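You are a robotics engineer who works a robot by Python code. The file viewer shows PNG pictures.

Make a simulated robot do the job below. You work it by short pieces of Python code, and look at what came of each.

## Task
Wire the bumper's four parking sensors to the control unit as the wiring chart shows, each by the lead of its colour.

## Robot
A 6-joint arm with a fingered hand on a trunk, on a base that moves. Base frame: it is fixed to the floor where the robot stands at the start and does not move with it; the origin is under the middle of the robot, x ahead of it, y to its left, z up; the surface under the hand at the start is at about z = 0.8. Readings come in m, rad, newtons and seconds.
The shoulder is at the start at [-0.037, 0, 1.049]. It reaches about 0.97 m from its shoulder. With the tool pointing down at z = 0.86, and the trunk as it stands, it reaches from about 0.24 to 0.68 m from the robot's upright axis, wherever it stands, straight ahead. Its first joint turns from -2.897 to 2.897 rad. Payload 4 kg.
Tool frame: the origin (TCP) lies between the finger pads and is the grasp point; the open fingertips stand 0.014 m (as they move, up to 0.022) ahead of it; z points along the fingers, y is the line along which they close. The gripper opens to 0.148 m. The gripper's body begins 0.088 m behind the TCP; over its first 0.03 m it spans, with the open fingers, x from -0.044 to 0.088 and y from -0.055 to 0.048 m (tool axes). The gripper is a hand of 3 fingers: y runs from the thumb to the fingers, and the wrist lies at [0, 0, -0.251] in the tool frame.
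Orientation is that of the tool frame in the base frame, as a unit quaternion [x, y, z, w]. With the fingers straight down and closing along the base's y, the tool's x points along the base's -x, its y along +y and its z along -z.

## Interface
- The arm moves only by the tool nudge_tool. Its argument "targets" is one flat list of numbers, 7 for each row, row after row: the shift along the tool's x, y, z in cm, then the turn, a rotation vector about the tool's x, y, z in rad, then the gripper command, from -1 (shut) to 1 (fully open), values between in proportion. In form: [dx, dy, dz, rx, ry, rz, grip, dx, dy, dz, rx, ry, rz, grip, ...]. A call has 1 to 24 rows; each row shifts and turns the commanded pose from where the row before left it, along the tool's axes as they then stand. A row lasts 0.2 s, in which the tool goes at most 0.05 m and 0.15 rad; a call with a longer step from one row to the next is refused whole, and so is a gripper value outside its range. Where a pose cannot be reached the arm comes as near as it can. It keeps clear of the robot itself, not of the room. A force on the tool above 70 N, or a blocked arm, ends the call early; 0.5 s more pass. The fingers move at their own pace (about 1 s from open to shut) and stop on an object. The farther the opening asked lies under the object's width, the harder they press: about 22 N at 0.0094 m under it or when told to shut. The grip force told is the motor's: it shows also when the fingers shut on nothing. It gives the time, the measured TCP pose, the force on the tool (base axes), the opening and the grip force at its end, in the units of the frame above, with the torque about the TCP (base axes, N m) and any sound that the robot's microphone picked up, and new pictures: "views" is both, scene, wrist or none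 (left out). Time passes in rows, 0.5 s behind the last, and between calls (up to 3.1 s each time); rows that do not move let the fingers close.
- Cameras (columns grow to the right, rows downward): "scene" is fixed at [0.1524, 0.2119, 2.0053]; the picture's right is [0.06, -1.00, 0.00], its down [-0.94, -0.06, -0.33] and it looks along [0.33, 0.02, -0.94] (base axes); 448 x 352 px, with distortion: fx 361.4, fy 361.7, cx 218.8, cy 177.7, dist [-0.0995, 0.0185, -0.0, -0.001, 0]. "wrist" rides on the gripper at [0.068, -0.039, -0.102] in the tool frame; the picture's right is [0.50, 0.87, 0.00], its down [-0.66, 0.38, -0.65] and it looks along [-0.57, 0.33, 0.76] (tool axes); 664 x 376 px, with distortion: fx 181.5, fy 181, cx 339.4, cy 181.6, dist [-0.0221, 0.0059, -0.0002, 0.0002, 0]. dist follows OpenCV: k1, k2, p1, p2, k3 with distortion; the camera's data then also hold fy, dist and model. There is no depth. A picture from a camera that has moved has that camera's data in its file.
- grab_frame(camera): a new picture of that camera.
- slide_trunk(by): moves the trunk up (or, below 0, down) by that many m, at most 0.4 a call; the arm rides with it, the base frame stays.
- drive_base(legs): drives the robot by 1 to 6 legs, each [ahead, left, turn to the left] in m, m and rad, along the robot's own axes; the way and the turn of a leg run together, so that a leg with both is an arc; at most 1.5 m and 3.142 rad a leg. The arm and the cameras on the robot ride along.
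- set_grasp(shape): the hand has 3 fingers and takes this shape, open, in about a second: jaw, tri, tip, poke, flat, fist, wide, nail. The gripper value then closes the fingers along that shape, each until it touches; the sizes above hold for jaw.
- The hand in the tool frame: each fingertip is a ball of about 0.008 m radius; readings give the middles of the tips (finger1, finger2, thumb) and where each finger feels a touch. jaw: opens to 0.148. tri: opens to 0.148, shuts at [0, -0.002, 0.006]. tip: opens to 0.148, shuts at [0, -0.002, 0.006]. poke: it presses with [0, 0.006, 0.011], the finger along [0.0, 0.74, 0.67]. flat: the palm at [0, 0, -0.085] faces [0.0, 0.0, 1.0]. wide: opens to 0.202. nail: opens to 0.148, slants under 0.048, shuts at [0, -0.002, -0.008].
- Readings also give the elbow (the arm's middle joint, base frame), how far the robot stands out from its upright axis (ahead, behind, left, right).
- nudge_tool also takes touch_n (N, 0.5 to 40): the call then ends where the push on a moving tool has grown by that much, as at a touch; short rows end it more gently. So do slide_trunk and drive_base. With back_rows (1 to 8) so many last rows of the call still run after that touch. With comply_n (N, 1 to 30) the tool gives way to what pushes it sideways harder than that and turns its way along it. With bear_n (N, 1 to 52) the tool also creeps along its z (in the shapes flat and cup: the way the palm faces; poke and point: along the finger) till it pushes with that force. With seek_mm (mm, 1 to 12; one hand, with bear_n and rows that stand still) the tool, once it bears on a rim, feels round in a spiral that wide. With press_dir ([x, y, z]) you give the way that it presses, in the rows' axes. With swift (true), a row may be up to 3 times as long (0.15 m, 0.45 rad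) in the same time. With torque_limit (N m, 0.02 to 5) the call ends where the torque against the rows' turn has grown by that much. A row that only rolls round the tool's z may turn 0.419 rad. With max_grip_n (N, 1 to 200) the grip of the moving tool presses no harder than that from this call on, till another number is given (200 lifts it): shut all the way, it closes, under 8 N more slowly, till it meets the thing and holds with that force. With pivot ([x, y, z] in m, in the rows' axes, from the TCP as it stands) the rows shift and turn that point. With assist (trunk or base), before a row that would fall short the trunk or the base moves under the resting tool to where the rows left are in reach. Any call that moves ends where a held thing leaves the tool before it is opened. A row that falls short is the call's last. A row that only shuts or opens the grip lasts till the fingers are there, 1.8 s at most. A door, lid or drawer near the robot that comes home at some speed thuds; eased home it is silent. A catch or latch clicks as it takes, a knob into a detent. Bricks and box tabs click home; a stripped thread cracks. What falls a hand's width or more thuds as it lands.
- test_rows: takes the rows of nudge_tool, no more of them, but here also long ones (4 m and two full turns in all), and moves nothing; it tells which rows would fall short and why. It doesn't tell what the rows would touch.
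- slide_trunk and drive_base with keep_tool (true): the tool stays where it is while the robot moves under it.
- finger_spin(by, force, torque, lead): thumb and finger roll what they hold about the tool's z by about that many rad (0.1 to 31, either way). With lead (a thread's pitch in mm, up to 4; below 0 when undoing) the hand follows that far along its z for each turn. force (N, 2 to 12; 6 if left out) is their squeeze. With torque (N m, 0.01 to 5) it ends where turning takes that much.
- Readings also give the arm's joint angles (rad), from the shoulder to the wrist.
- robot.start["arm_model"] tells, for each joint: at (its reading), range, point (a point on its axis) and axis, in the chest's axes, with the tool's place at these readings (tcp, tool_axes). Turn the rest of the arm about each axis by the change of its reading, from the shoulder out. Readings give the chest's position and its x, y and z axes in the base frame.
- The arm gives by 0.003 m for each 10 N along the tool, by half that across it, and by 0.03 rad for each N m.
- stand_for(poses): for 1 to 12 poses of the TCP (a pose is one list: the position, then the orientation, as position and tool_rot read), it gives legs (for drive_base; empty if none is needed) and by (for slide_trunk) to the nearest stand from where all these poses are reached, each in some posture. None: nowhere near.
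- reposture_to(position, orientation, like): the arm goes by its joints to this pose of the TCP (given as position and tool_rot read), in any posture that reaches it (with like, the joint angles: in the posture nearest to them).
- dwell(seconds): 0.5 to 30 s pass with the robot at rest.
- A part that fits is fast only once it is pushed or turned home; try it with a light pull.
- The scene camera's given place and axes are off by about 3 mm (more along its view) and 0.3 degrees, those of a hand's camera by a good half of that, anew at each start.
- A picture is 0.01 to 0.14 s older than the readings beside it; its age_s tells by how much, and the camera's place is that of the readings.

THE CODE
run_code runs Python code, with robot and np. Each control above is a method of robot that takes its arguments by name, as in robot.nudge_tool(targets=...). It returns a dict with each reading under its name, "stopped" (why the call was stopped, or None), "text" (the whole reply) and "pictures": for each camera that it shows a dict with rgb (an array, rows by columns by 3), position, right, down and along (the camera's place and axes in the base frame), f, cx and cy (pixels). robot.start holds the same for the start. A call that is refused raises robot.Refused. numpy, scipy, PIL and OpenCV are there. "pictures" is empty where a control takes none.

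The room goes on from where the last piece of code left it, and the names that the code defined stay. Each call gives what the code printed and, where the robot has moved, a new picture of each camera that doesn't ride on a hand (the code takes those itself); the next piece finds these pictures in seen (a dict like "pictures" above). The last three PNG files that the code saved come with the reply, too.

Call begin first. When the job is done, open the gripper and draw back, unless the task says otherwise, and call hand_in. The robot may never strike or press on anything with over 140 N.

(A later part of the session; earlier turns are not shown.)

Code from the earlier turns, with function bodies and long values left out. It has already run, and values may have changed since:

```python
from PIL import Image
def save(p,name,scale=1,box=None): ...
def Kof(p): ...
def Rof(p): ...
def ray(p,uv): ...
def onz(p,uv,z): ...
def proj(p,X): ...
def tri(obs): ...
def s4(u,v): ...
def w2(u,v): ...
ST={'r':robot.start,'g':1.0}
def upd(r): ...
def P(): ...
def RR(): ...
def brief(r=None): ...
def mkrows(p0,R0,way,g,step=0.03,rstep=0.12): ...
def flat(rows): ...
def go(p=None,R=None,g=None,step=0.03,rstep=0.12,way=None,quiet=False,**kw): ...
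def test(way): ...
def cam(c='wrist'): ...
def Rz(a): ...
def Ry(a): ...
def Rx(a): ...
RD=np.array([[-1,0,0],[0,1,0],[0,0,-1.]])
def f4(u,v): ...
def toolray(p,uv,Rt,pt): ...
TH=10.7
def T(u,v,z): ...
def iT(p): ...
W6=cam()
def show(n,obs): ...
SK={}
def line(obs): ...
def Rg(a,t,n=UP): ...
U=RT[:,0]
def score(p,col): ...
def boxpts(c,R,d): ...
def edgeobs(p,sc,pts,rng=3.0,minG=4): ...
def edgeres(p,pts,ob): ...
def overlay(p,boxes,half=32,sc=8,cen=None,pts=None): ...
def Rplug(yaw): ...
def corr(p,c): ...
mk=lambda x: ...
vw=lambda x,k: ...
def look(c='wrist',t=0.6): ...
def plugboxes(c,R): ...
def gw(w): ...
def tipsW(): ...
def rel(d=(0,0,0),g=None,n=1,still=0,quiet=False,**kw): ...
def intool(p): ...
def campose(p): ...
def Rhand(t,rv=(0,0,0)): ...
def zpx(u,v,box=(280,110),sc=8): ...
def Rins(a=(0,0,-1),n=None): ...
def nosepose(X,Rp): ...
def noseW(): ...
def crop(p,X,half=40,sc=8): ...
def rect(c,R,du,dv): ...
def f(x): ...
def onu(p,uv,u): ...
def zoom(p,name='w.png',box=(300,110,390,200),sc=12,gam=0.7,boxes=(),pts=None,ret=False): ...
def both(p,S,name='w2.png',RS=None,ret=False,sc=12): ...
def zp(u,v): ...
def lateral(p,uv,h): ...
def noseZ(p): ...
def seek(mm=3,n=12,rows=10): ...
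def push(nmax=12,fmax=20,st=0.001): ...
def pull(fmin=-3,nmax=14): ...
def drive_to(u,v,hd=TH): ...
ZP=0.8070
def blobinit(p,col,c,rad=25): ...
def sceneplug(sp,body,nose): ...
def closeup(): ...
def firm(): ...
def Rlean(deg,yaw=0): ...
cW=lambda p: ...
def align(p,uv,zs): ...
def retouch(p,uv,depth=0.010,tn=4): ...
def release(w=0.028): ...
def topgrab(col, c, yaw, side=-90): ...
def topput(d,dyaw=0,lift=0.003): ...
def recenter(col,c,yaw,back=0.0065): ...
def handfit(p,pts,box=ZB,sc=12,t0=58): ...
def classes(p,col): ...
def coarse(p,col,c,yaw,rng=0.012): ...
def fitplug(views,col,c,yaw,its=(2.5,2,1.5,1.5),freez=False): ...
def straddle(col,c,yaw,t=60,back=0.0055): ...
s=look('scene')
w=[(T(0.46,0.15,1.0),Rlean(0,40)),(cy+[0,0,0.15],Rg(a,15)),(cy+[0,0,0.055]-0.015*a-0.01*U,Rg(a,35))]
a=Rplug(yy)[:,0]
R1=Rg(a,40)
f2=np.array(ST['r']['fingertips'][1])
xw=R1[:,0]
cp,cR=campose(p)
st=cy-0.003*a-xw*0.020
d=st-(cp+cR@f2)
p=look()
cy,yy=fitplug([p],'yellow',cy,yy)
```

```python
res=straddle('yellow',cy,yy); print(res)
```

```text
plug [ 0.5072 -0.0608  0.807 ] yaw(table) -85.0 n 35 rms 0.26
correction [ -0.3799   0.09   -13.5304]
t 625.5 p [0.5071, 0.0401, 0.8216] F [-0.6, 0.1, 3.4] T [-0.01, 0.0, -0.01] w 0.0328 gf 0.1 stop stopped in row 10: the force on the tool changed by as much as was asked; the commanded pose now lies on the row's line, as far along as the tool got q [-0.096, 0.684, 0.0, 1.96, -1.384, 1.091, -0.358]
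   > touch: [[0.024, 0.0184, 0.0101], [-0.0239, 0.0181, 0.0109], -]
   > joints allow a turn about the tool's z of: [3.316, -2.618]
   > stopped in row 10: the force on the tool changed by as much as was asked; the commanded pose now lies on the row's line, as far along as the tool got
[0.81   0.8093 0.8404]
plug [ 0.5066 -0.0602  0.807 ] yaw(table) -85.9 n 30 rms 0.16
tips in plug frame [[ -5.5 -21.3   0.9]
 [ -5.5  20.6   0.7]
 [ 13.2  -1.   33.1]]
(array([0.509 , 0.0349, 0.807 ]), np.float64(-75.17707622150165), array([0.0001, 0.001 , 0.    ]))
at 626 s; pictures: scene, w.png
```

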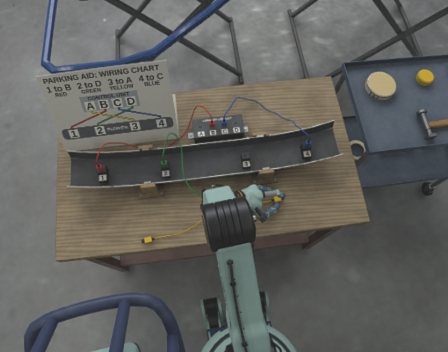

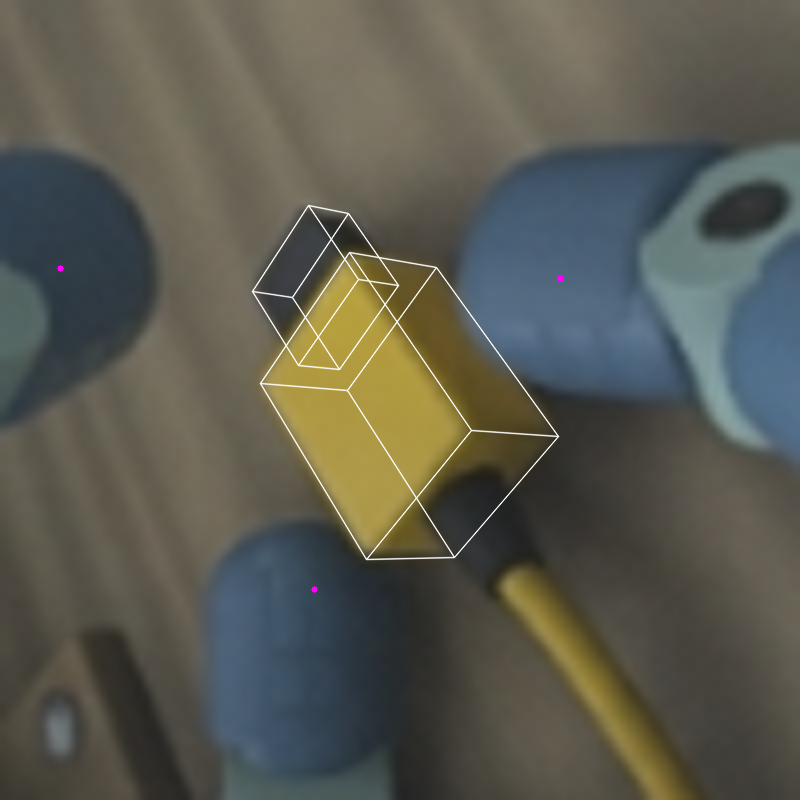

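```python
cy,yy,_=res
pa=closeup()
rel(g=gw(0.009),n=1,still=4,max_grip_n=15,quiet=True)
pb_=firm(); zoom(pb_)
```

```text
t 627.4 p [0.5068, 0.039, 0.8204] F [-0.1, -0.3, 4.3] T [-0.01, 0.05, 0.01] w 0.0237 gf 0.1 stop None q [-0.096, 0.686, 0.0, 1.96, -1.386, 1.091, -0.354]
   > mean force: [-0.12, -0.05, 1.76]
   > touch: [[0.0212, 0.0163, 0.0106], [-0.0208, 0.0168, 0.0113], -]
   > joints allow a turn about the tool's z of: [3.316, -2.618]
   tips [[0.0185, 0.0093, 0.0063], [-0.0192, 0.0104, 0.0079], [-0.0005, -0.0211, 0.006]]
t 629.1 p [0.507, 0.0378, 0.819] F [0.1, -0.1, 3.2] T [-0.03, 0.0, 0.0] w 0.0172 gf 0.0 stop stopped in row 5: the held thing left the tool; the commanded pose is now the measured one q [-0.094, 0.689, 0.0, 1.958, -1.388, 1.089, -0.351]
   > mean force: [-0.21, -0.46, 0.0]
   > touch: [[0.014, 0.0125, 0.0086], [-0.0141, 0.0122, 0.0087], -]
   > joints allow a turn about the tool's z of: [3.316, -2.618]
   > stopped in row 5: the held thing left the tool; the commanded pose is now the measured one
   tips [[0.0158, 0.0071, 0.0056], [-0.0172, 0.0085, 0.0074], [-0.0004, -0.0166, 0.0056]]
t 636.8 p [0.5072, 0.0389, 0.8256] F [-1.1, -0.1, 0.0] T [0.0, -0.02, -0.02] w 0.0154 gf 15.0 stop None q [-0.094, 0.67, 0.0, 1.965, -1.381, 1.091, -0.367]
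   > mean force: [0.17, 0.11, 0.04]
   > touch: [[0.0091, 0.0043, 0.0046], [-0.0088, 0.0032, 0.0061], [-0.0001, 0.0, 0.0043]]
[[ 0.0137  0.0039  0.0054]
 [-0.0134  0.0043  0.0055]
 [ 0.0002 -0.006   0.001 ]]
at 637 s; pictures: scene, w.png
```

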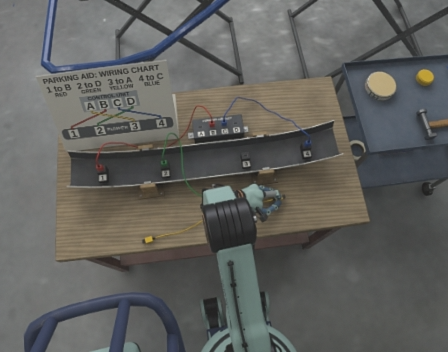

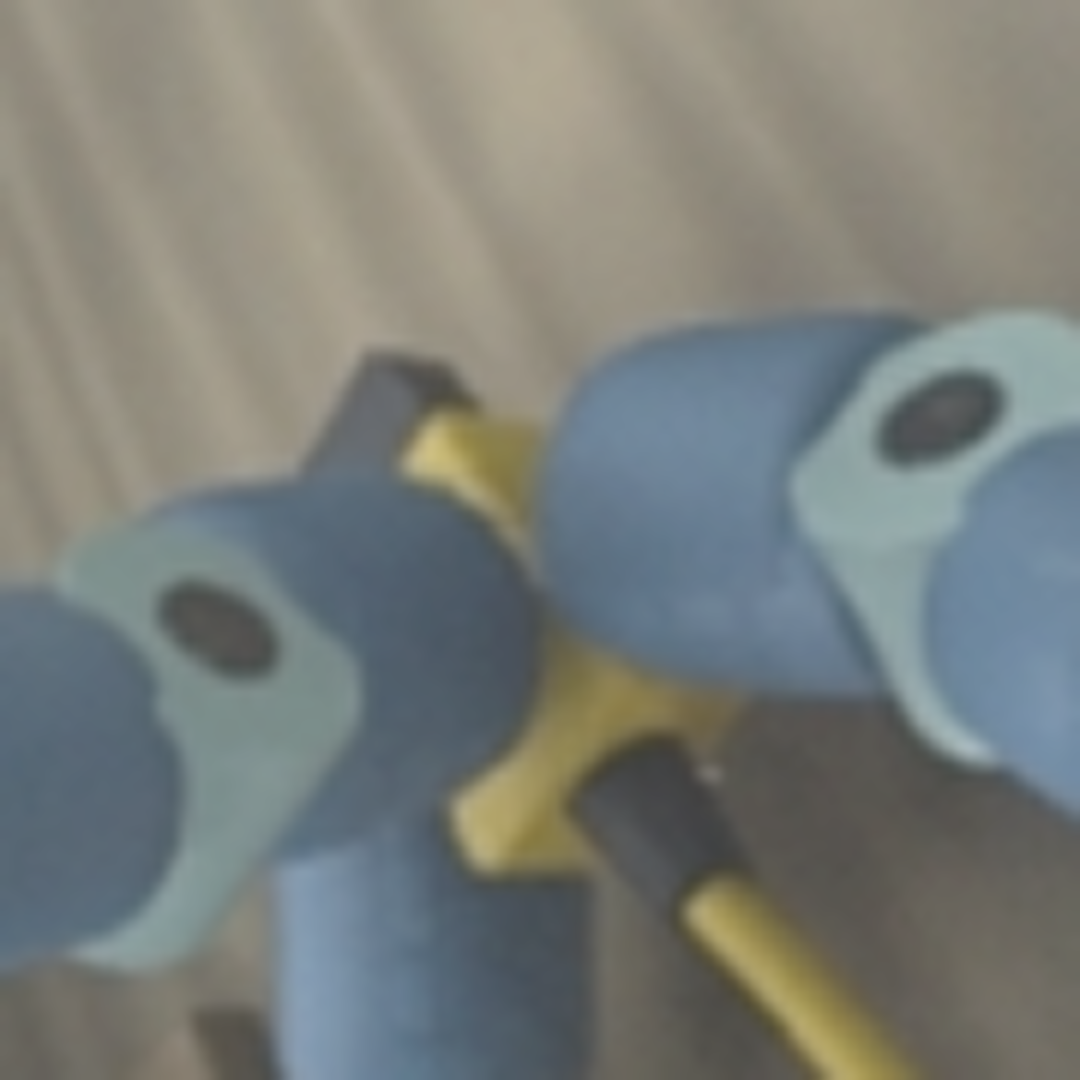

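```python
HC,HRm=handfit(pb_,{'rtf':(478,880),'rtn':(622,678),'rbn':(755,695),'ftn':(433,405),'ntn':(368,350),'nbn':(443,362),'boot':(715,900)})
a=Rplug(yy)[:,0]
w=[(T(0.51,0.0,0.89),Rg(a,40)),(T(0.55,0.07,0.94),Rlean(5,50))]
go(way=w,step=0.015,rstep=0.1)
upd(robot.drive_base(legs=[[-0.10,-0.04,0]],keep_tool=True)); brief(); print(ST['r']['robot x, y, heading'])
w=[(T(0.61,0.06,0.95),Rlean(22,15)),nosepose(SK['3']+[0,0,0.05],Rins()),nosepose(SK['3']+[0,0,0.03],Rins())]
print(test(w+[nosepose(SK['3']+[0,0,-0.012],Rins())]))
go(way=w,step=0.012,rstep=0.08)
go(*nosepose(SK['3']+[0,0,0.014],Rins()),step=0.006)
p7=look(); print(noseZ(p7)); zoom(p7)
```

```text
center [0.0456 2.2161 8.0385] t 59.038504175956405 roll,yaw deg [-0.1668  2.3648] res [-0.1  0.6  0.4 -0.5  0.8 -0.7  0.1  1.1  0.9 -0.6 -0.8 -0.6 -0.9  0.3
 -0.1 -0.1  1.4  0.3]
pinch in plug [-3.2  0.  -0.3] thumb [-1.8 -0.1 10.7]
t 640.8 p [0.5267, 0.1703, 0.9404] F [-0.7, -0.3, 0.6] T [0.03, 0.01, -0.02] w 0.0158 gf 14.6 stop None q [0.136, 0.291, 0.0, 1.738, 0.129, 0.894, -1.086]
   > touch: [[0.0091, 0.0036, 0.0046], [-0.0093, 0.0044, 0.0053], [0.0002, -0.0011, 0.0051]]
   > joints allow a turn about the tool's z of: [4.014, -1.92]
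   err mm [-0.7 -0.6  0.4] deg [0.14 0.2  0.1 ]
t 643.5 p [0.5255, 0.1708, 0.9415] F [-0.4, 0.2, -1.0] T [-0.03, -0.02, -0.01] w 0.0158 gf 15.1 stop None q [0.042, 0.532, 0.0, 1.314, 0.091, 1.07, -0.958]
   > touch: [[0.0095, 0.0042, 0.0051], [-0.0087, 0.0047, 0.0051], [0.0004, -0.0011, 0.0048]]
[-0.0426, 0.0709, 0.182]
every row is in reach
fingertips at the last pose, as now bent (base frame): [[0.642, 0.164, 0.869], [0.647, 0.137, 0.868], [0.633, 0.149, 0.866]]
t 647.1 p [0.6384, 0.1502, 0.9135] F [-0.1, 0.2, -0.2] T [0.01, 0.0, -0.01] w 0.0155 gf 14.6 stop None q [0.098, 0.588, 0.0, 1.412, 0.232, 0.435, -0.265]
   > touch: [[0.009, 0.0027, 0.0044], [-0.0085, 0.0035, 0.0054], [0.0, -0.0017, 0.0048]]
   > joints allow a turn about the tool's z of: [3.142, -2.793]
   err mm [0.3 0.4 0.1] deg [-0.15 -0.35  0.17]
t 648.3 p [0.6367, 0.1502, 0.8967] F [0.3, 0.2, 0.5] T [-0.01, 0.01, 0.03] w 0.0154 gf 15.3 stop None q [0.099, 0.611, 0.0, 1.415, 0.25, 0.415, -0.276]
   > touch: [[0.0089, 0.003, 0.0046], [-0.0096, 0.0023, 0.0051], [0.0003, -0.0009, 0.0041]]
   > joints allow a turn about the tool's z of: [3.316, -2.618]
   err mm [-1.4  0.4 -0.7] deg [ 0.17  0.3  -0.3 ]
[0.8676 0.8683]
at 649 s; pictures: scene, w.png
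```

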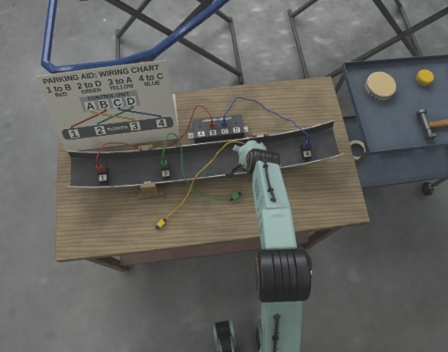

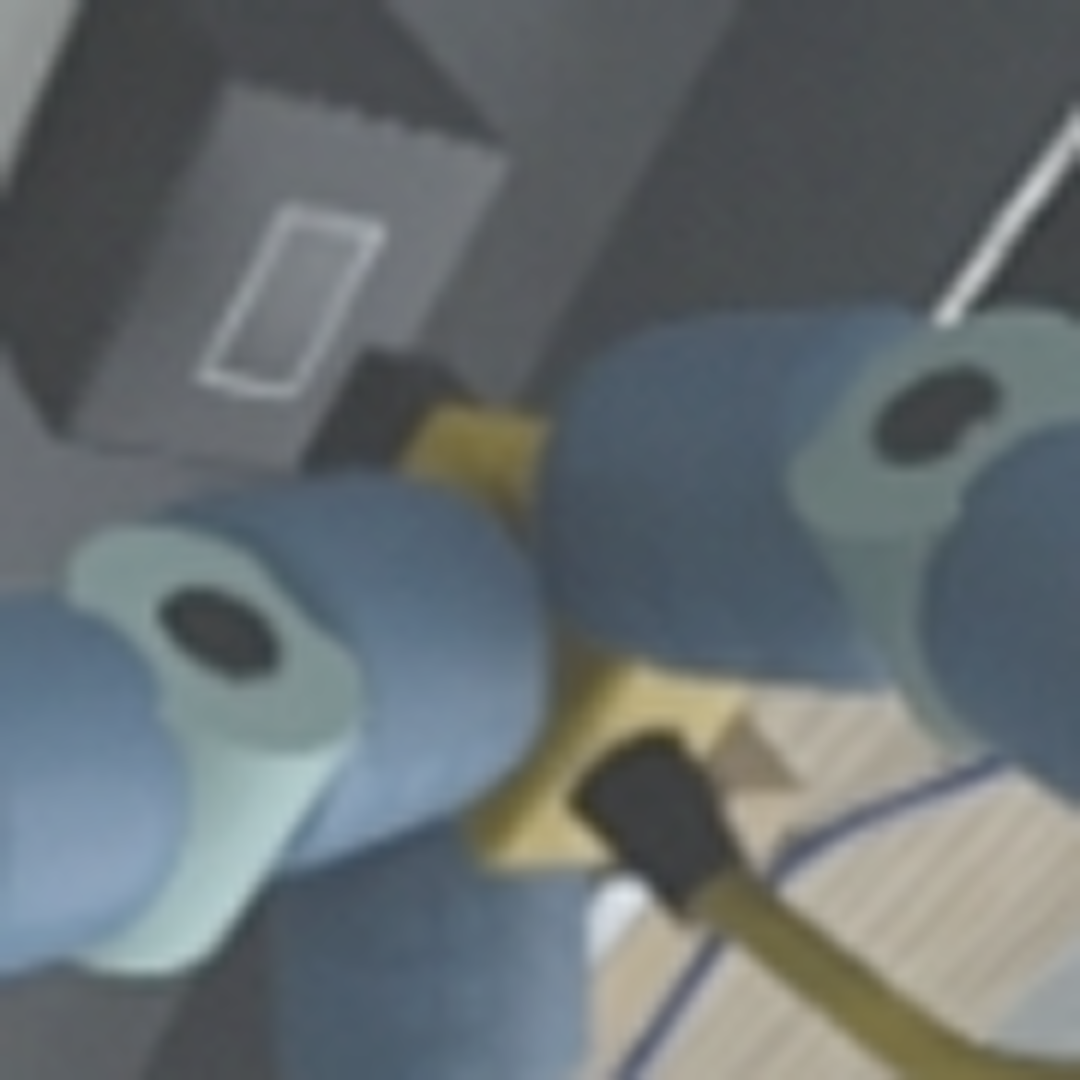

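```python
HC,HRm=handfit(p7,{'rtf':(480,872),'rtn':(620,668),'rbn':(757,690),'ftn':(433,403),'ntn':(367,348),'nbn':(442,360),'boot':(716,895)})
p9=align(p7,(292,302),SK['3'][2])
```

```text
center [-0.0105  2.2674  8.6309] t 59.048633592259684 roll,yaw deg [-0.1843  2.709 ] res [-0.2  0.8  0.6 -0.2  0.6 -0.8  0.   0.8  1.  -0.6 -0.8 -0.6 -1.   0.1
 -0.1 -0.1  1.6  0.3]
pinch in plug [-3.8  0.1 -0.1] thumb [-3.1  0.7 10. ]
h 0.01237150942896137 lateral [-0.0943  0.7525  0.    ] turn [-0.2415  0.257  -0.1944]
t 652.6 p [0.6383, 0.1499, 0.8849] F [-0.5, 0.1, 1.3] T [-0.01, -0.03, 0.0] w 0.0152 gf 15.1 stop None q [0.098, 0.627, 0.0, 1.421, 0.26, 0.394, -0.288]
   > mean force: [0.57, -0.13, 0.69]
   > touch: [[0.0097, 0.0041, 0.0041], [-0.0092, 0.0044, 0.0047], [-0.0001, -0.0004, 0.0035]]
[0.8576 0.8561]
at 653 s; pictures: scene, w.png
```

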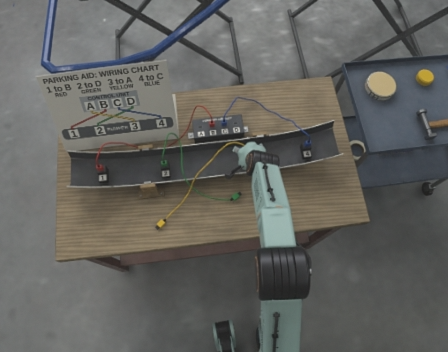

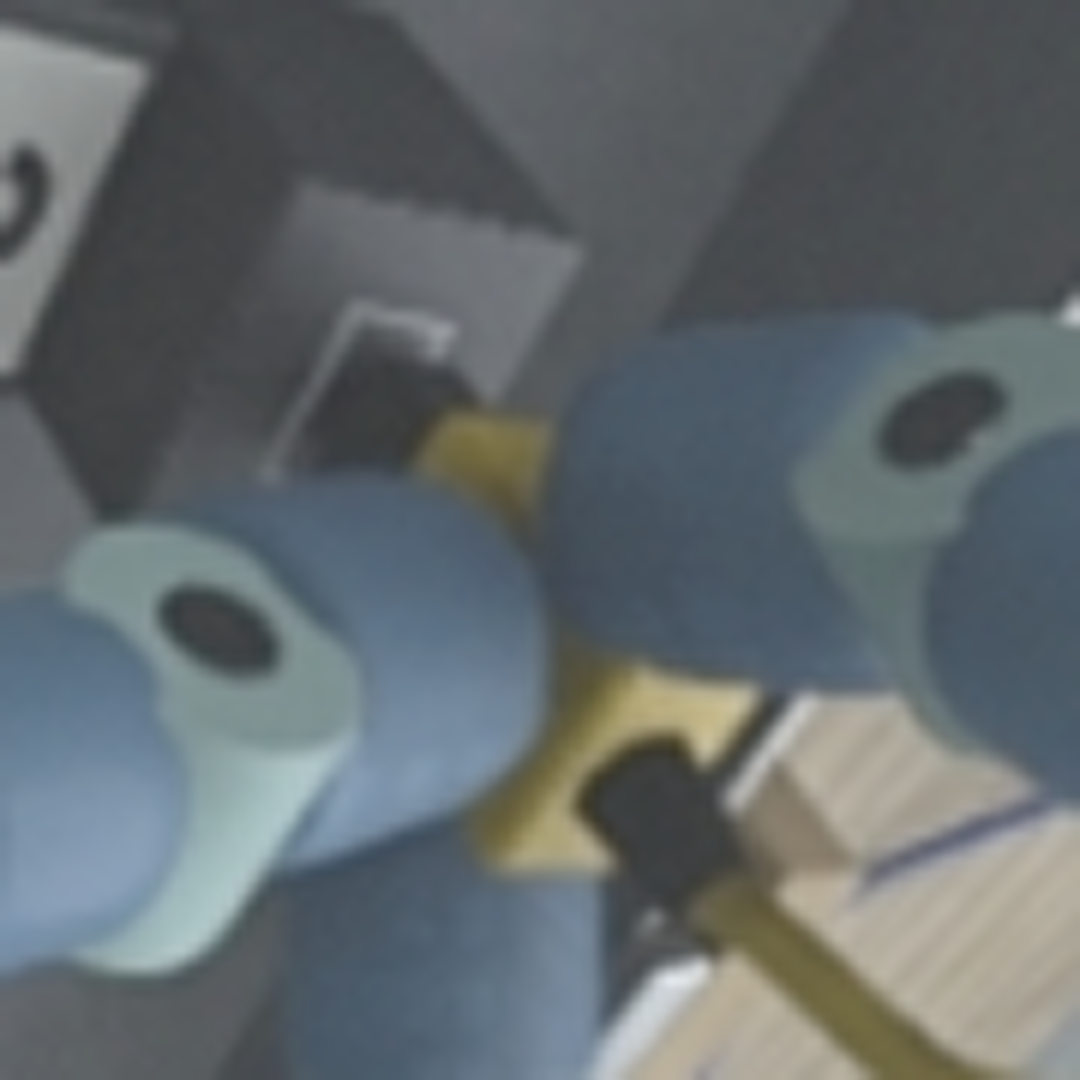

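```python
p10=retouch(p9,(355,397),tn=3)
```

```text
lateral [-1.8874  1.6712  0.    ]
t 656.4 p [0.6347, 0.1511, 0.883] F [-0.1, -0.1, 0.7] T [-0.03, -0.01, 0.03] w 0.0143 gf 15.3 stop None q [0.094, 0.623, 0.0, 1.433, 0.26, 0.386, -0.286]
   > mean force: [-0.08, -0.43, 0.5]
   > touch: [[0.0081, 0.0049, 0.0056], [-0.0102, 0.0047, 0.0052], [0.0001, -0.0002, 0.0055]]
[0.8555 0.8542]
at 656 s; pictures: scene, w.png
```

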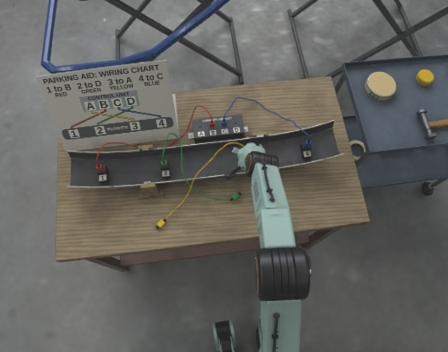

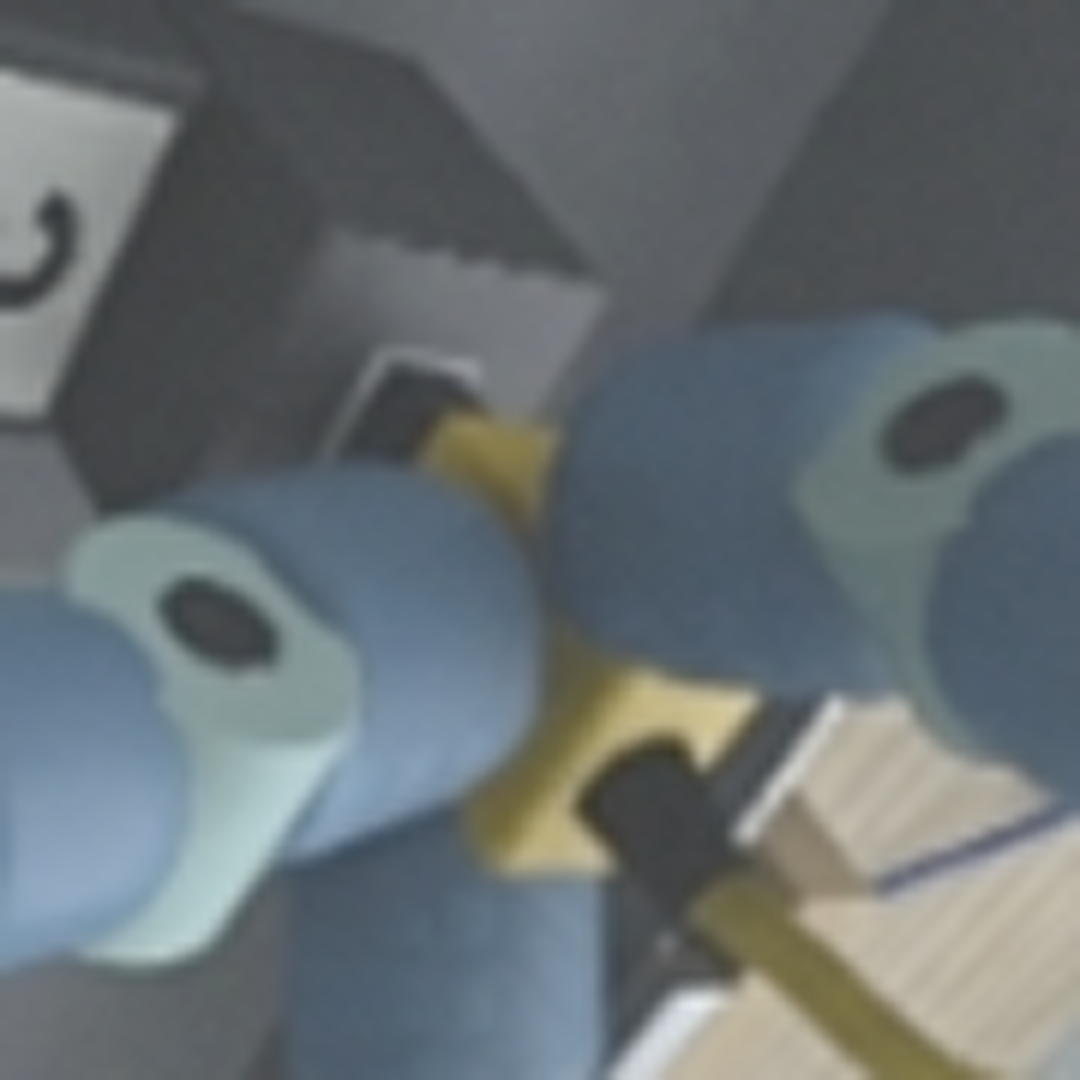

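```python
push(26,14)
p12=look(); brief(); print(noseZ(p12)); zoom(p12)
```

```text
[657.8  31.1 853.9] [-0.34 -1.66  2.2 ] [-0.06, 0.0, -0.02] [[13.1, 5.0, 4.6], [-14.1, 5.7, 5.1], [-0.3, -5.8, 2.4]] None []
[658.9  30.7 854.3] [-0.83 -1.35  3.98] [-0.03, -0.01, -0.04] [[13.1, 5.0, 4.6], [-14.1, 5.7, 5.1], [-0.3, -5.8, 2.4]] None []
[658.6  30.5 854. ] [-0.55 -0.9   4.07] [-0.01, -0.04, -0.01] [[13.1, 5.0, 4.6], [-14.1, 5.7, 5.1], [-0.3, -5.8, 2.4]] None []
[658.3  32.  852.9] [-0.56 -1.79  4.83] [-0.05, -0.07, -0.02] [[13.1, 2.8, 4.8], [-15.1, 3.3, 5.0], [0.0, -5.8, -0.3]] None []
[658.8  29.9 852. ] [ 0.31 -1.42  4.12] [-0.02, -0.02, -0.04] [[13.1, 2.8, 4.8], [-14.0, 4.1, 3.5], [0.0, -5.8, -0.3]] None []
[657.8  30.7 851.5] [-0.6  -1.31  5.57] [-0.05, -0.04, -0.03] [[13.6, 4.0, 4.8], [-14.0, 4.1, 3.5], [0.0, -5.8, -0.3]] None []
[659.1  30.2 850.1] [-0.8  -2.    6.84] [-0.05, -0.06, -0.07] [[13.6, 4.0, 4.8], [-14.4, 4.9, 4.7], [0.6, -3.9, 0.4]] None []
[658.9  30.3 849.8] [-0.97 -2.51  7.63] [-0.06, -0.05, 0.0] [[13.6, 4.0, 4.8], [-14.9, 4.7, 4.7], [0.6, -3.9, 0.4]] None []
[659.3  30.7 849.6] [-1.33 -2.5   8.77] [-0.03, -0.04, -0.02] [[12.8, 5.3, 4.8], [-13.9, 5.3, 5.0], [0.6, -3.9, 0.4]] None []
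[659.3  30.5 849.1] [-1.81 -1.43  9.42] [-0.05, -0.05, -0.01] [[12.8, 5.3, 4.8], [-14.2, 4.7, 4.6], [0.6, -3.9, 0.4]] None []
[658.9  31.3 849.1] [-1.3  -2.58 10.98] [-0.05, -0.09, -0.01] [[12.8, 5.3, 4.8], [-13.7, 6.7, 4.7], [0.5, -4.3, 0.7]] None []
[659.2  31.3 849. ] [-2.34 -2.29 11.24] [-0.04, -0.06, -0.02] [[12.8, 5.3, 4.8], [-15.0, 5.3, 4.0], [0.5, -4.3, 0.7]] None []
[659.3  30.9 848.4] [-2.15 -1.05 12.19] [-0.04, -0.08, -0.02] [[12.8, 5.3, 4.8], [-14.3, 5.4, 3.6], [-0.2, -5.4, 0.9]] None []
[658.9  31.2 848.1] [-1.63 -1.8  12.48] [-0.02, -0.1, -0.06] [[12.8, 5.3, 4.8], [-14.3, 5.4, 3.6], [-0.2, -5.4, 0.9]] None []
[659.3  31.6 845.4] [-2.5  -2.5  10.14] [-0.07, -0.05, -0.01] [[12.8, 5.3, 4.8], [-14.8, 6.5, 3.4], [-0.2, -5.4, 0.9]] None ['heard: snap']
t 671.7 p [0.6356, 0.1521, 0.8741] F [-2.7, -2.9, 9.6] T [-0.05, -0.05, -0.02] w 0.0153 gf 15.0 stop None q [0.093, 0.639, 0.0, 1.44, 0.271, 0.358, -0.297]
   > mean force: [-1.76, -2.74, 9.97]
   > touch: [[0.0079, 0.0045, 0.0048], [-0.01, 0.0063, 0.0048], [0.0004, 0.0013, 0.0046]]
[0.8452 0.8453]
at 672 s; pictures: scene, w.png
```

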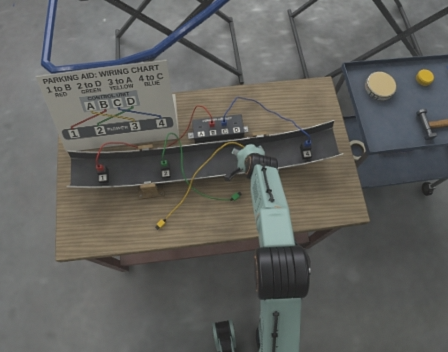

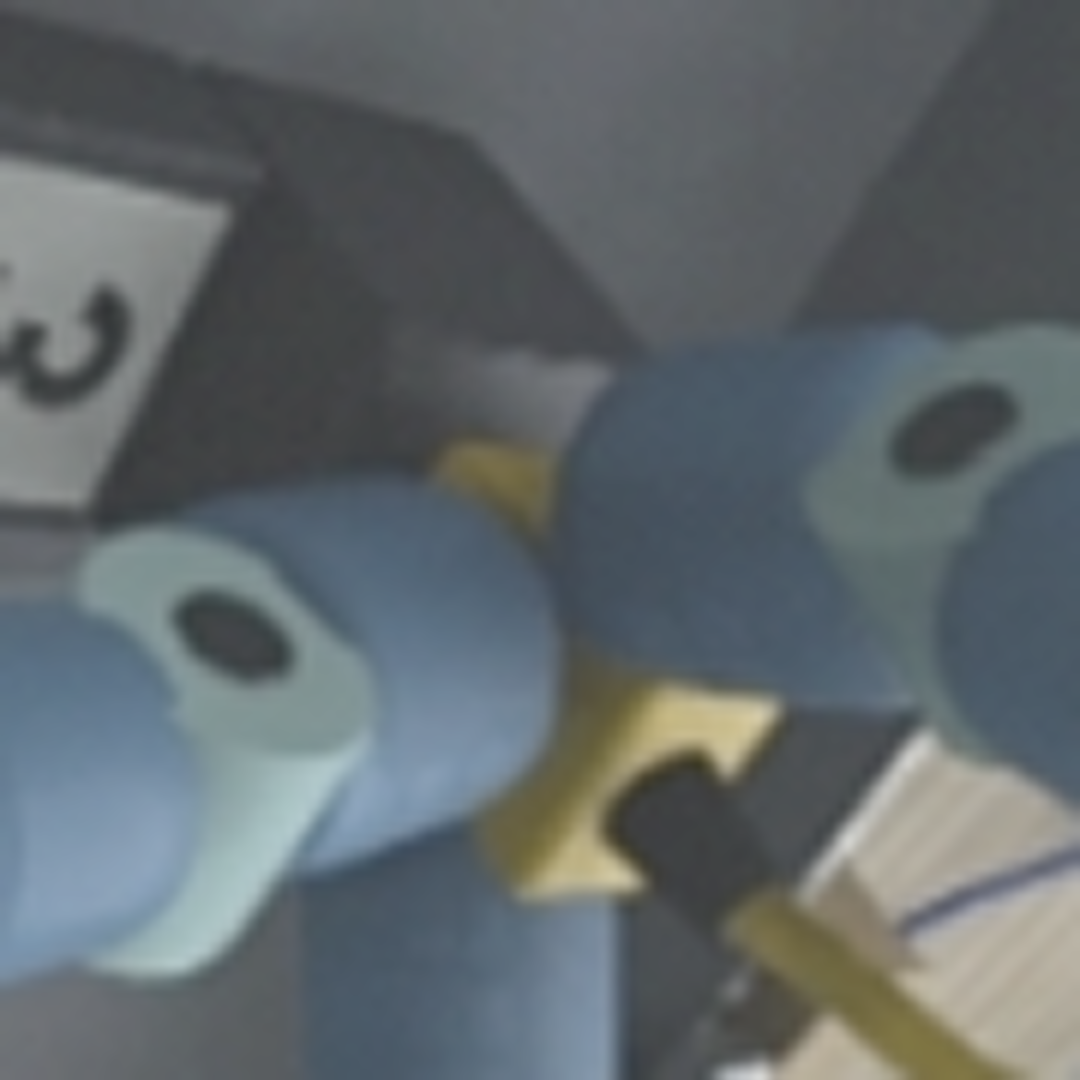

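```python
push(1,15); pull(-2.5,14)
release()
p15=look(); save(p15,'w2.png',2)
go(T(0.42,0.0,1.04),Rlean(0),g=gw(0.06),quiet=True)
s=look('scene'); save(s,'s.png',4,(30,50,390,280))
drive_to(0.05,0.17)
```

```text
[659.2  31.4 843.4] [-2.69 -1.09 10.06] [0.0, -0.05, -0.01] [[12.8, 5.3, 4.8], [-14.8, 6.5, 3.4], [-0.2, -5.4, 0.9]] None []
[659.3  31.6 843.4] [-2.92 -1.87  9.21] None []
[659.2  31.6 843.5] [-2.45 -2.1   7.56] None []
[659.2  31.3 843.7] [-2.51 -1.15  5.92] None []
[659.2  31.3 843.9] [-2.58 -0.67  4.25] None []
[659.1  31.4 843.9] [-2.2  -0.77  4.04] None []
[659.8  30.2 844.9] [-2.66  0.09  2.44] None []
[659.9  30.1 845.2] [-2.7   0.35  0.34] None []
[659.9  30.1 845.1] [-2.09 -0.    0.46] None []
[659.3  30.4 846.3] [-1.62 -0.45 -2.01] None []
[660.3  30.8 846.4] [-0.7  -0.43 -4.52] None []
t 689.2 p [0.5749, 0.1394, 0.9481] F [-0.2, -0.2, 1.0] T [0.0, 0.01, 0.03] w 0.0274 gf 0.0 stop None q [0.108, 0.389, 0.0, 1.662, 0.279, 0.391, -0.314]
   > joints allow a turn about the tool's z of: [3.316, -2.618]
   tips [[0.0189, 0.0101, 0.0062], [-0.0187, 0.0107, 0.0065], [0.0001, -0.0223, 0.0059]]
t 693.7 p [0.4738, 0.1842, 1.0372] F [-0.8, 1.3, -0.7] T [-0.05, 0.04, 0.03] w 0.0594 gf 0.0 stop None q [0.175, 0.152, 0.0, 1.653, 0.035, 1.157, -0.194]
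robot u,v [0.0553 0.172  0.    ] 10.485127650894064 [0.496, 0.308, 0.339, 0.26]
at 694 s; pictures: scene, w2.png, s.png
```

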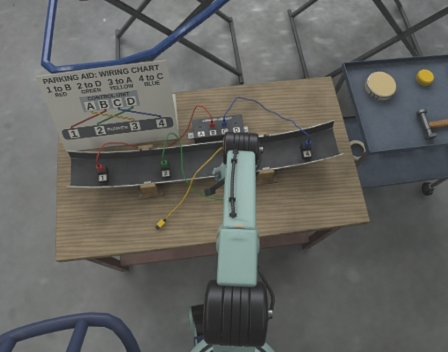

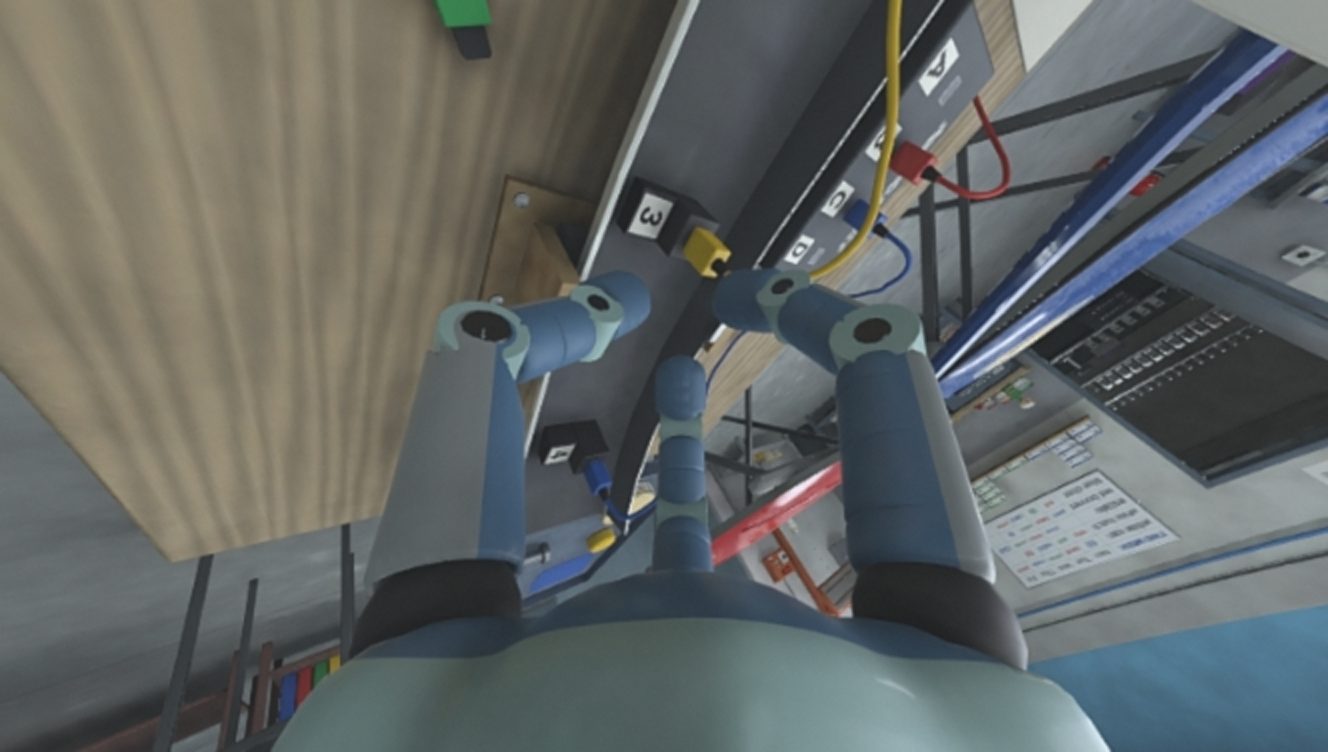

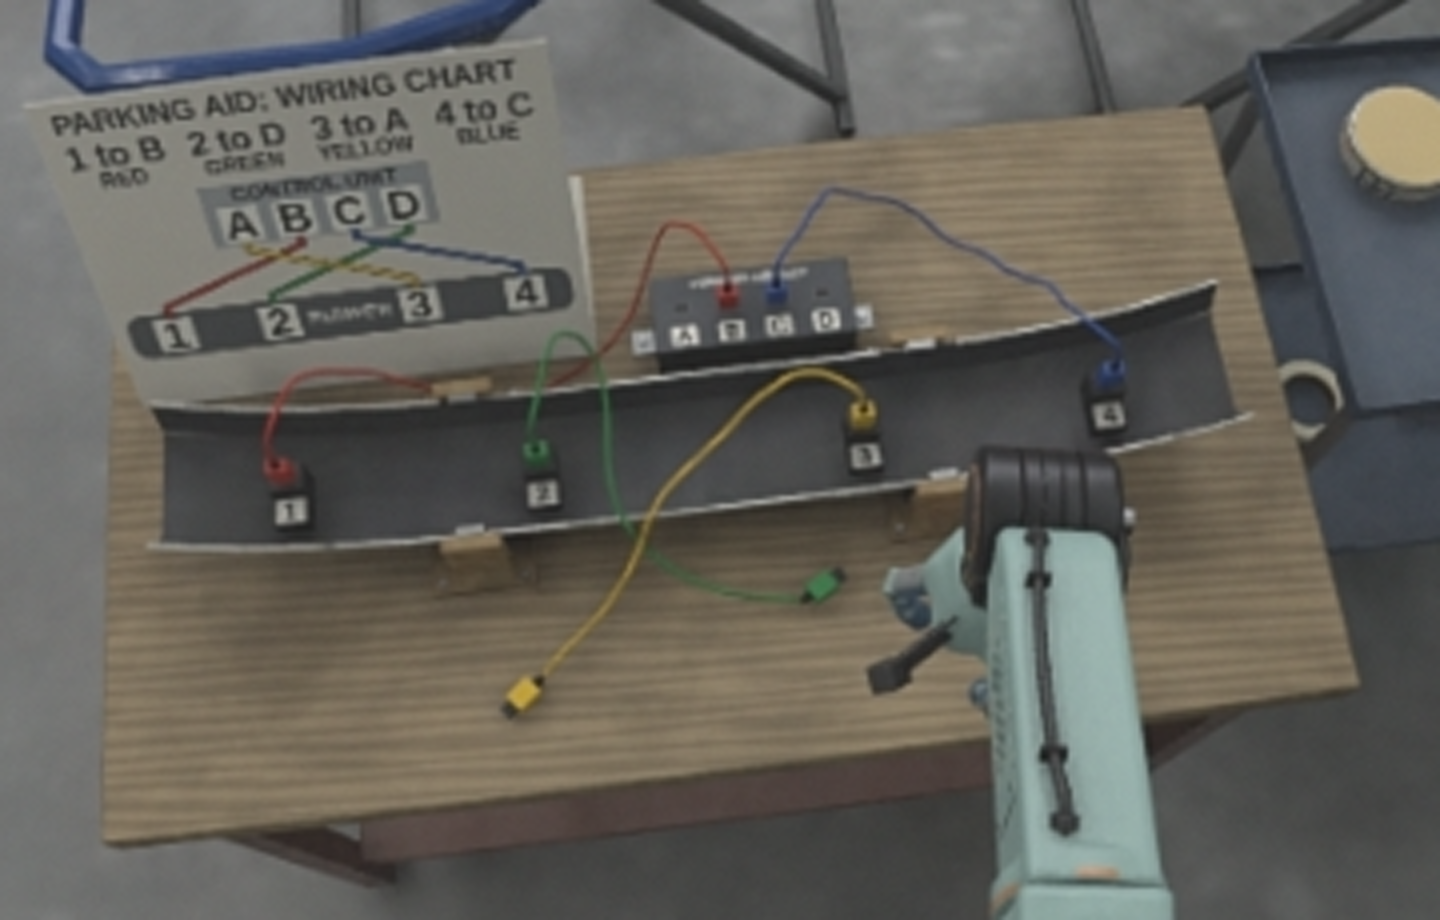

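```python
cy,yy=sceneplug(s,s4(524,694),s4(505,714));print(iT(cy),yy-TH)
go(T(0.46,0.30,0.98),Rz(yy-180)@RD,quiet=True)
go(cy+[0,0,0.07],Rz(yy-180)@RD,quiet=True)
p=look(); cy,yy=fitplug([p],'yellow',cy,yy); cy,yy=fitplug([p],'yellow',cy,yy); cy,yy=fitplug([p],'yellow',cy,yy)
Image.fromarray(overlay(p,plugboxes(cy,Rplug(yy)),half=50,sc=6)).save('w2.png')
res=topgrab('yellow',cy,yy)
```

```text
[0.4683 0.3416 0.807 ] 131.19547361827702
plug [0.4707 0.3425 0.807 ] yaw(table) 131.5 n 54 rms 0.37
plug [0.4707 0.3425 0.807 ] yaw(table) 131.5 n 54 rms 0.38
plug [0.4706 0.3426 0.807 ] yaw(table) 131.6 n 54 rms 0.38
plug [0.4711 0.3433 0.807 ] yaw(table) 130.7 n 56 rms 0.32
plug [0.4709 0.3422 0.807 ] yaw(table) 130.1 n 49 rms 0.2
[0.8088 0.8087 0.8092]
t 706.9 p [0.4006, 0.4283, 0.8158] F [0.1, -0.1, 0.0] T [-0.02, 0.01, -0.01] w 0.0233 gf 4.6 stop None q [-0.382, 0.485, 0.0, 1.864, -0.122, 0.632, -0.241]
   > mean force: [-0.22, 0.21, 0.23]
   > touch: [[0.0115, 0.0056, 0.0054], [-0.0124, 0.0057, 0.006], [0.0001, -0.0122, 0.0054]]
   > joints allow a turn about the tool's z of: [3.142, -2.793]
   tips [[0.0153, 0.01, 0.005], [-0.0181, 0.0098, 0.0045], [0.0002, -0.0173, 0.0057]]
at 708 s; pictures: scene, w2.png, w.png
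```

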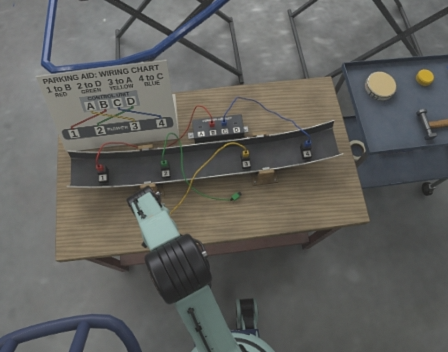

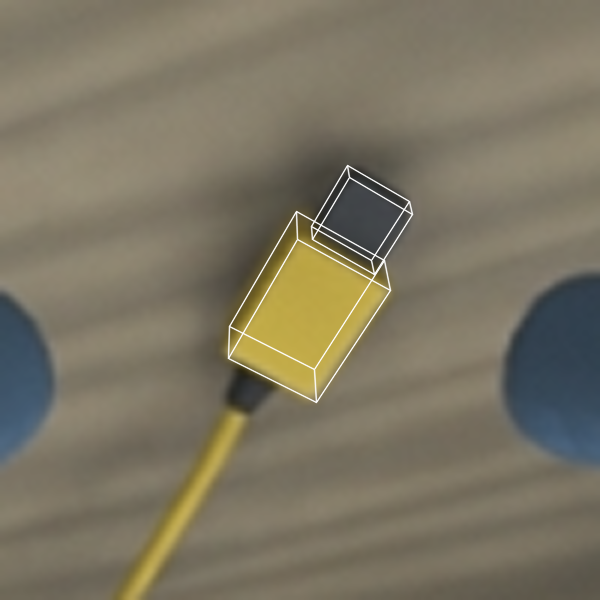

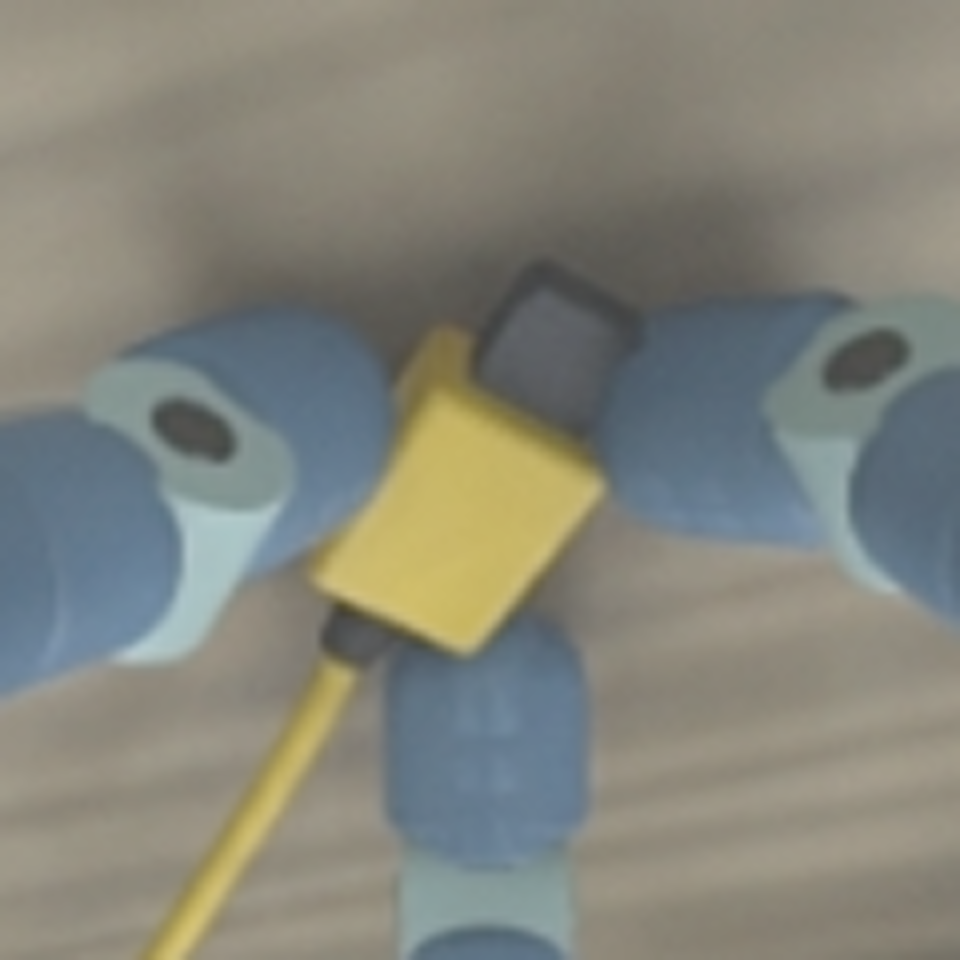

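```python
cy,yy=res
d=T(0.44,0.29,ZP)-cy
topput(d,-24)
cy=cy+d; yy-=24; a=Rplug(yy)[:,0]
go(cy+[0,0,0.05]-0.008*a,Rg(a,35),g=gw(0.06),quiet=True)
p=look(); cy,yy=fitplug([p],'yellow',cy,yy); cy,yy=fitplug([p],'yellow',cy,yy); cy,yy=fitplug([p],'yellow',cy,yy)
Image.fromarray(overlay(p,plugboxes(cy,Rplug(yy)),half=50,sc=6)).save('w2.png'); save(p,'w.png',2)
```

```text
plug [0.4345 0.2944 0.807 ] yaw(table) 122.3 n 56 rms 0.58
plug [0.4345 0.2944 0.807 ] yaw(table) 122.5 n 56 rms 0.21
plug [0.4345 0.2944 0.807 ] yaw(table) 122.6 n 56 rms 0.21
at 719 s; pictures: scene, w2.png, w.png
```

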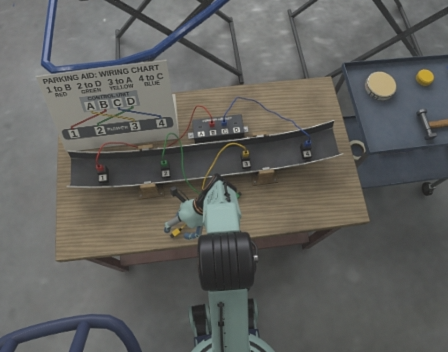

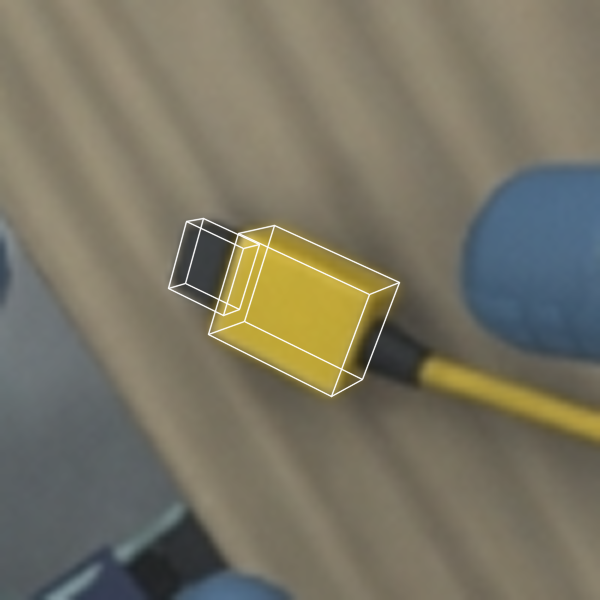

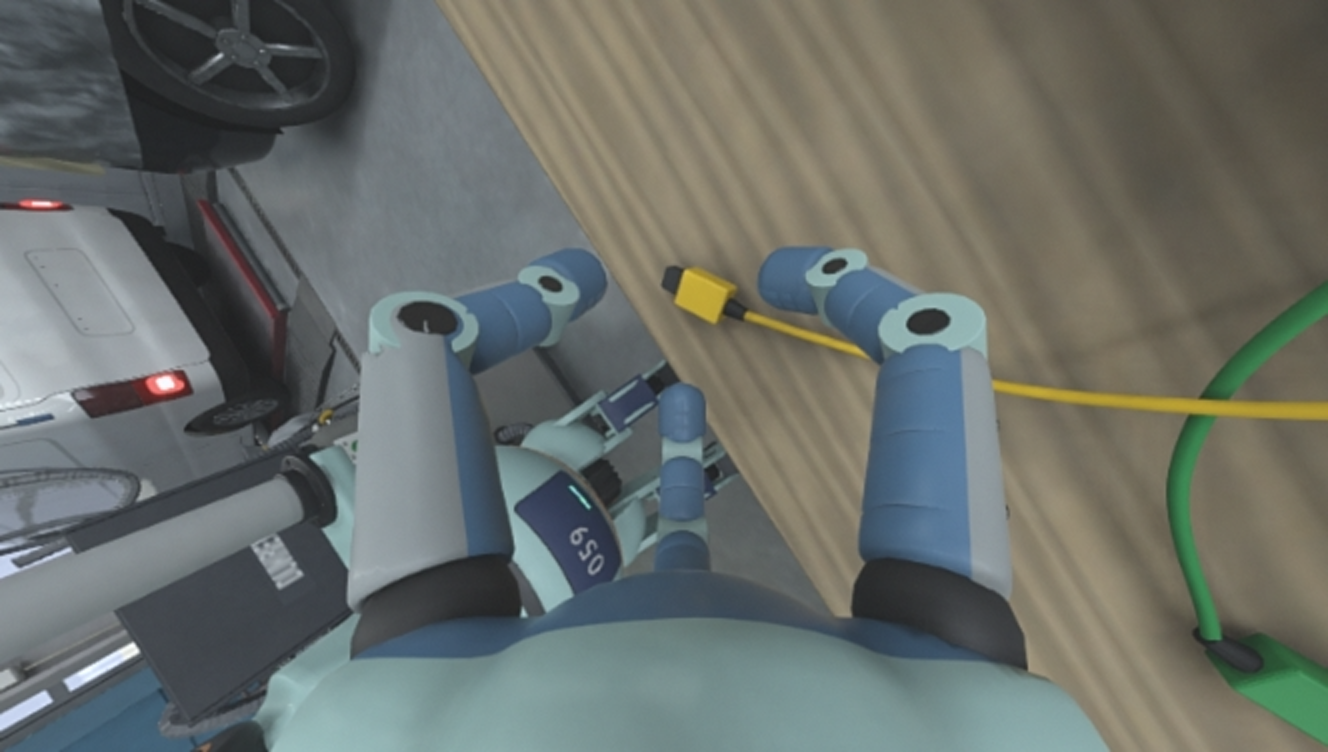

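```python
res=straddle('yellow',cy,yy); print(res)
```

```text
plug [0.4348 0.2942 0.807 ] yaw(table) 122.8 n 37 rms 0.26
correction [ -0.5182   1.6592 -13.3249]
t 725.6 p [0.3761, 0.3671, 0.8217] F [-0.2, 1.1, 1.7] T [-0.01, 0.03, -0.03] w 0.0338 gf 0.1 stop stopped in row 9: the force on the tool changed by as much as was asked; the commanded pose now lies on the row's line, as far along as the tool got q [0.106, 0.805, 0.0, 1.623, 0.761, 1.426, 0.4]
   > touch: [[0.0239, 0.0187, 0.0105], [-0.0241, 0.0192, 0.0102], -]
   > joints allow a turn about the tool's z of: [2.618, -3.316]
   > stopped in row 9: the force on the tool changed by as much as was asked; the commanded pose now lies on the row's line, as far along as the tool got
[0.8083 0.8085 0.8402]
plug [0.4347 0.2934 0.807 ] yaw(table) 123.6 n 37 rms 0.14
tips in plug frame [[ -5.6 -20.8   1.3]
 [ -4.8  21.1   0.6]
 [ 13.7   0.1  33.2]]
(array([0.3727, 0.369 , 0.807 ]), np.float64(134.2719419451453), array([ 0.001 , -0.0008,  0.    ]))
at 726 s; pictures: scene, w.png
```

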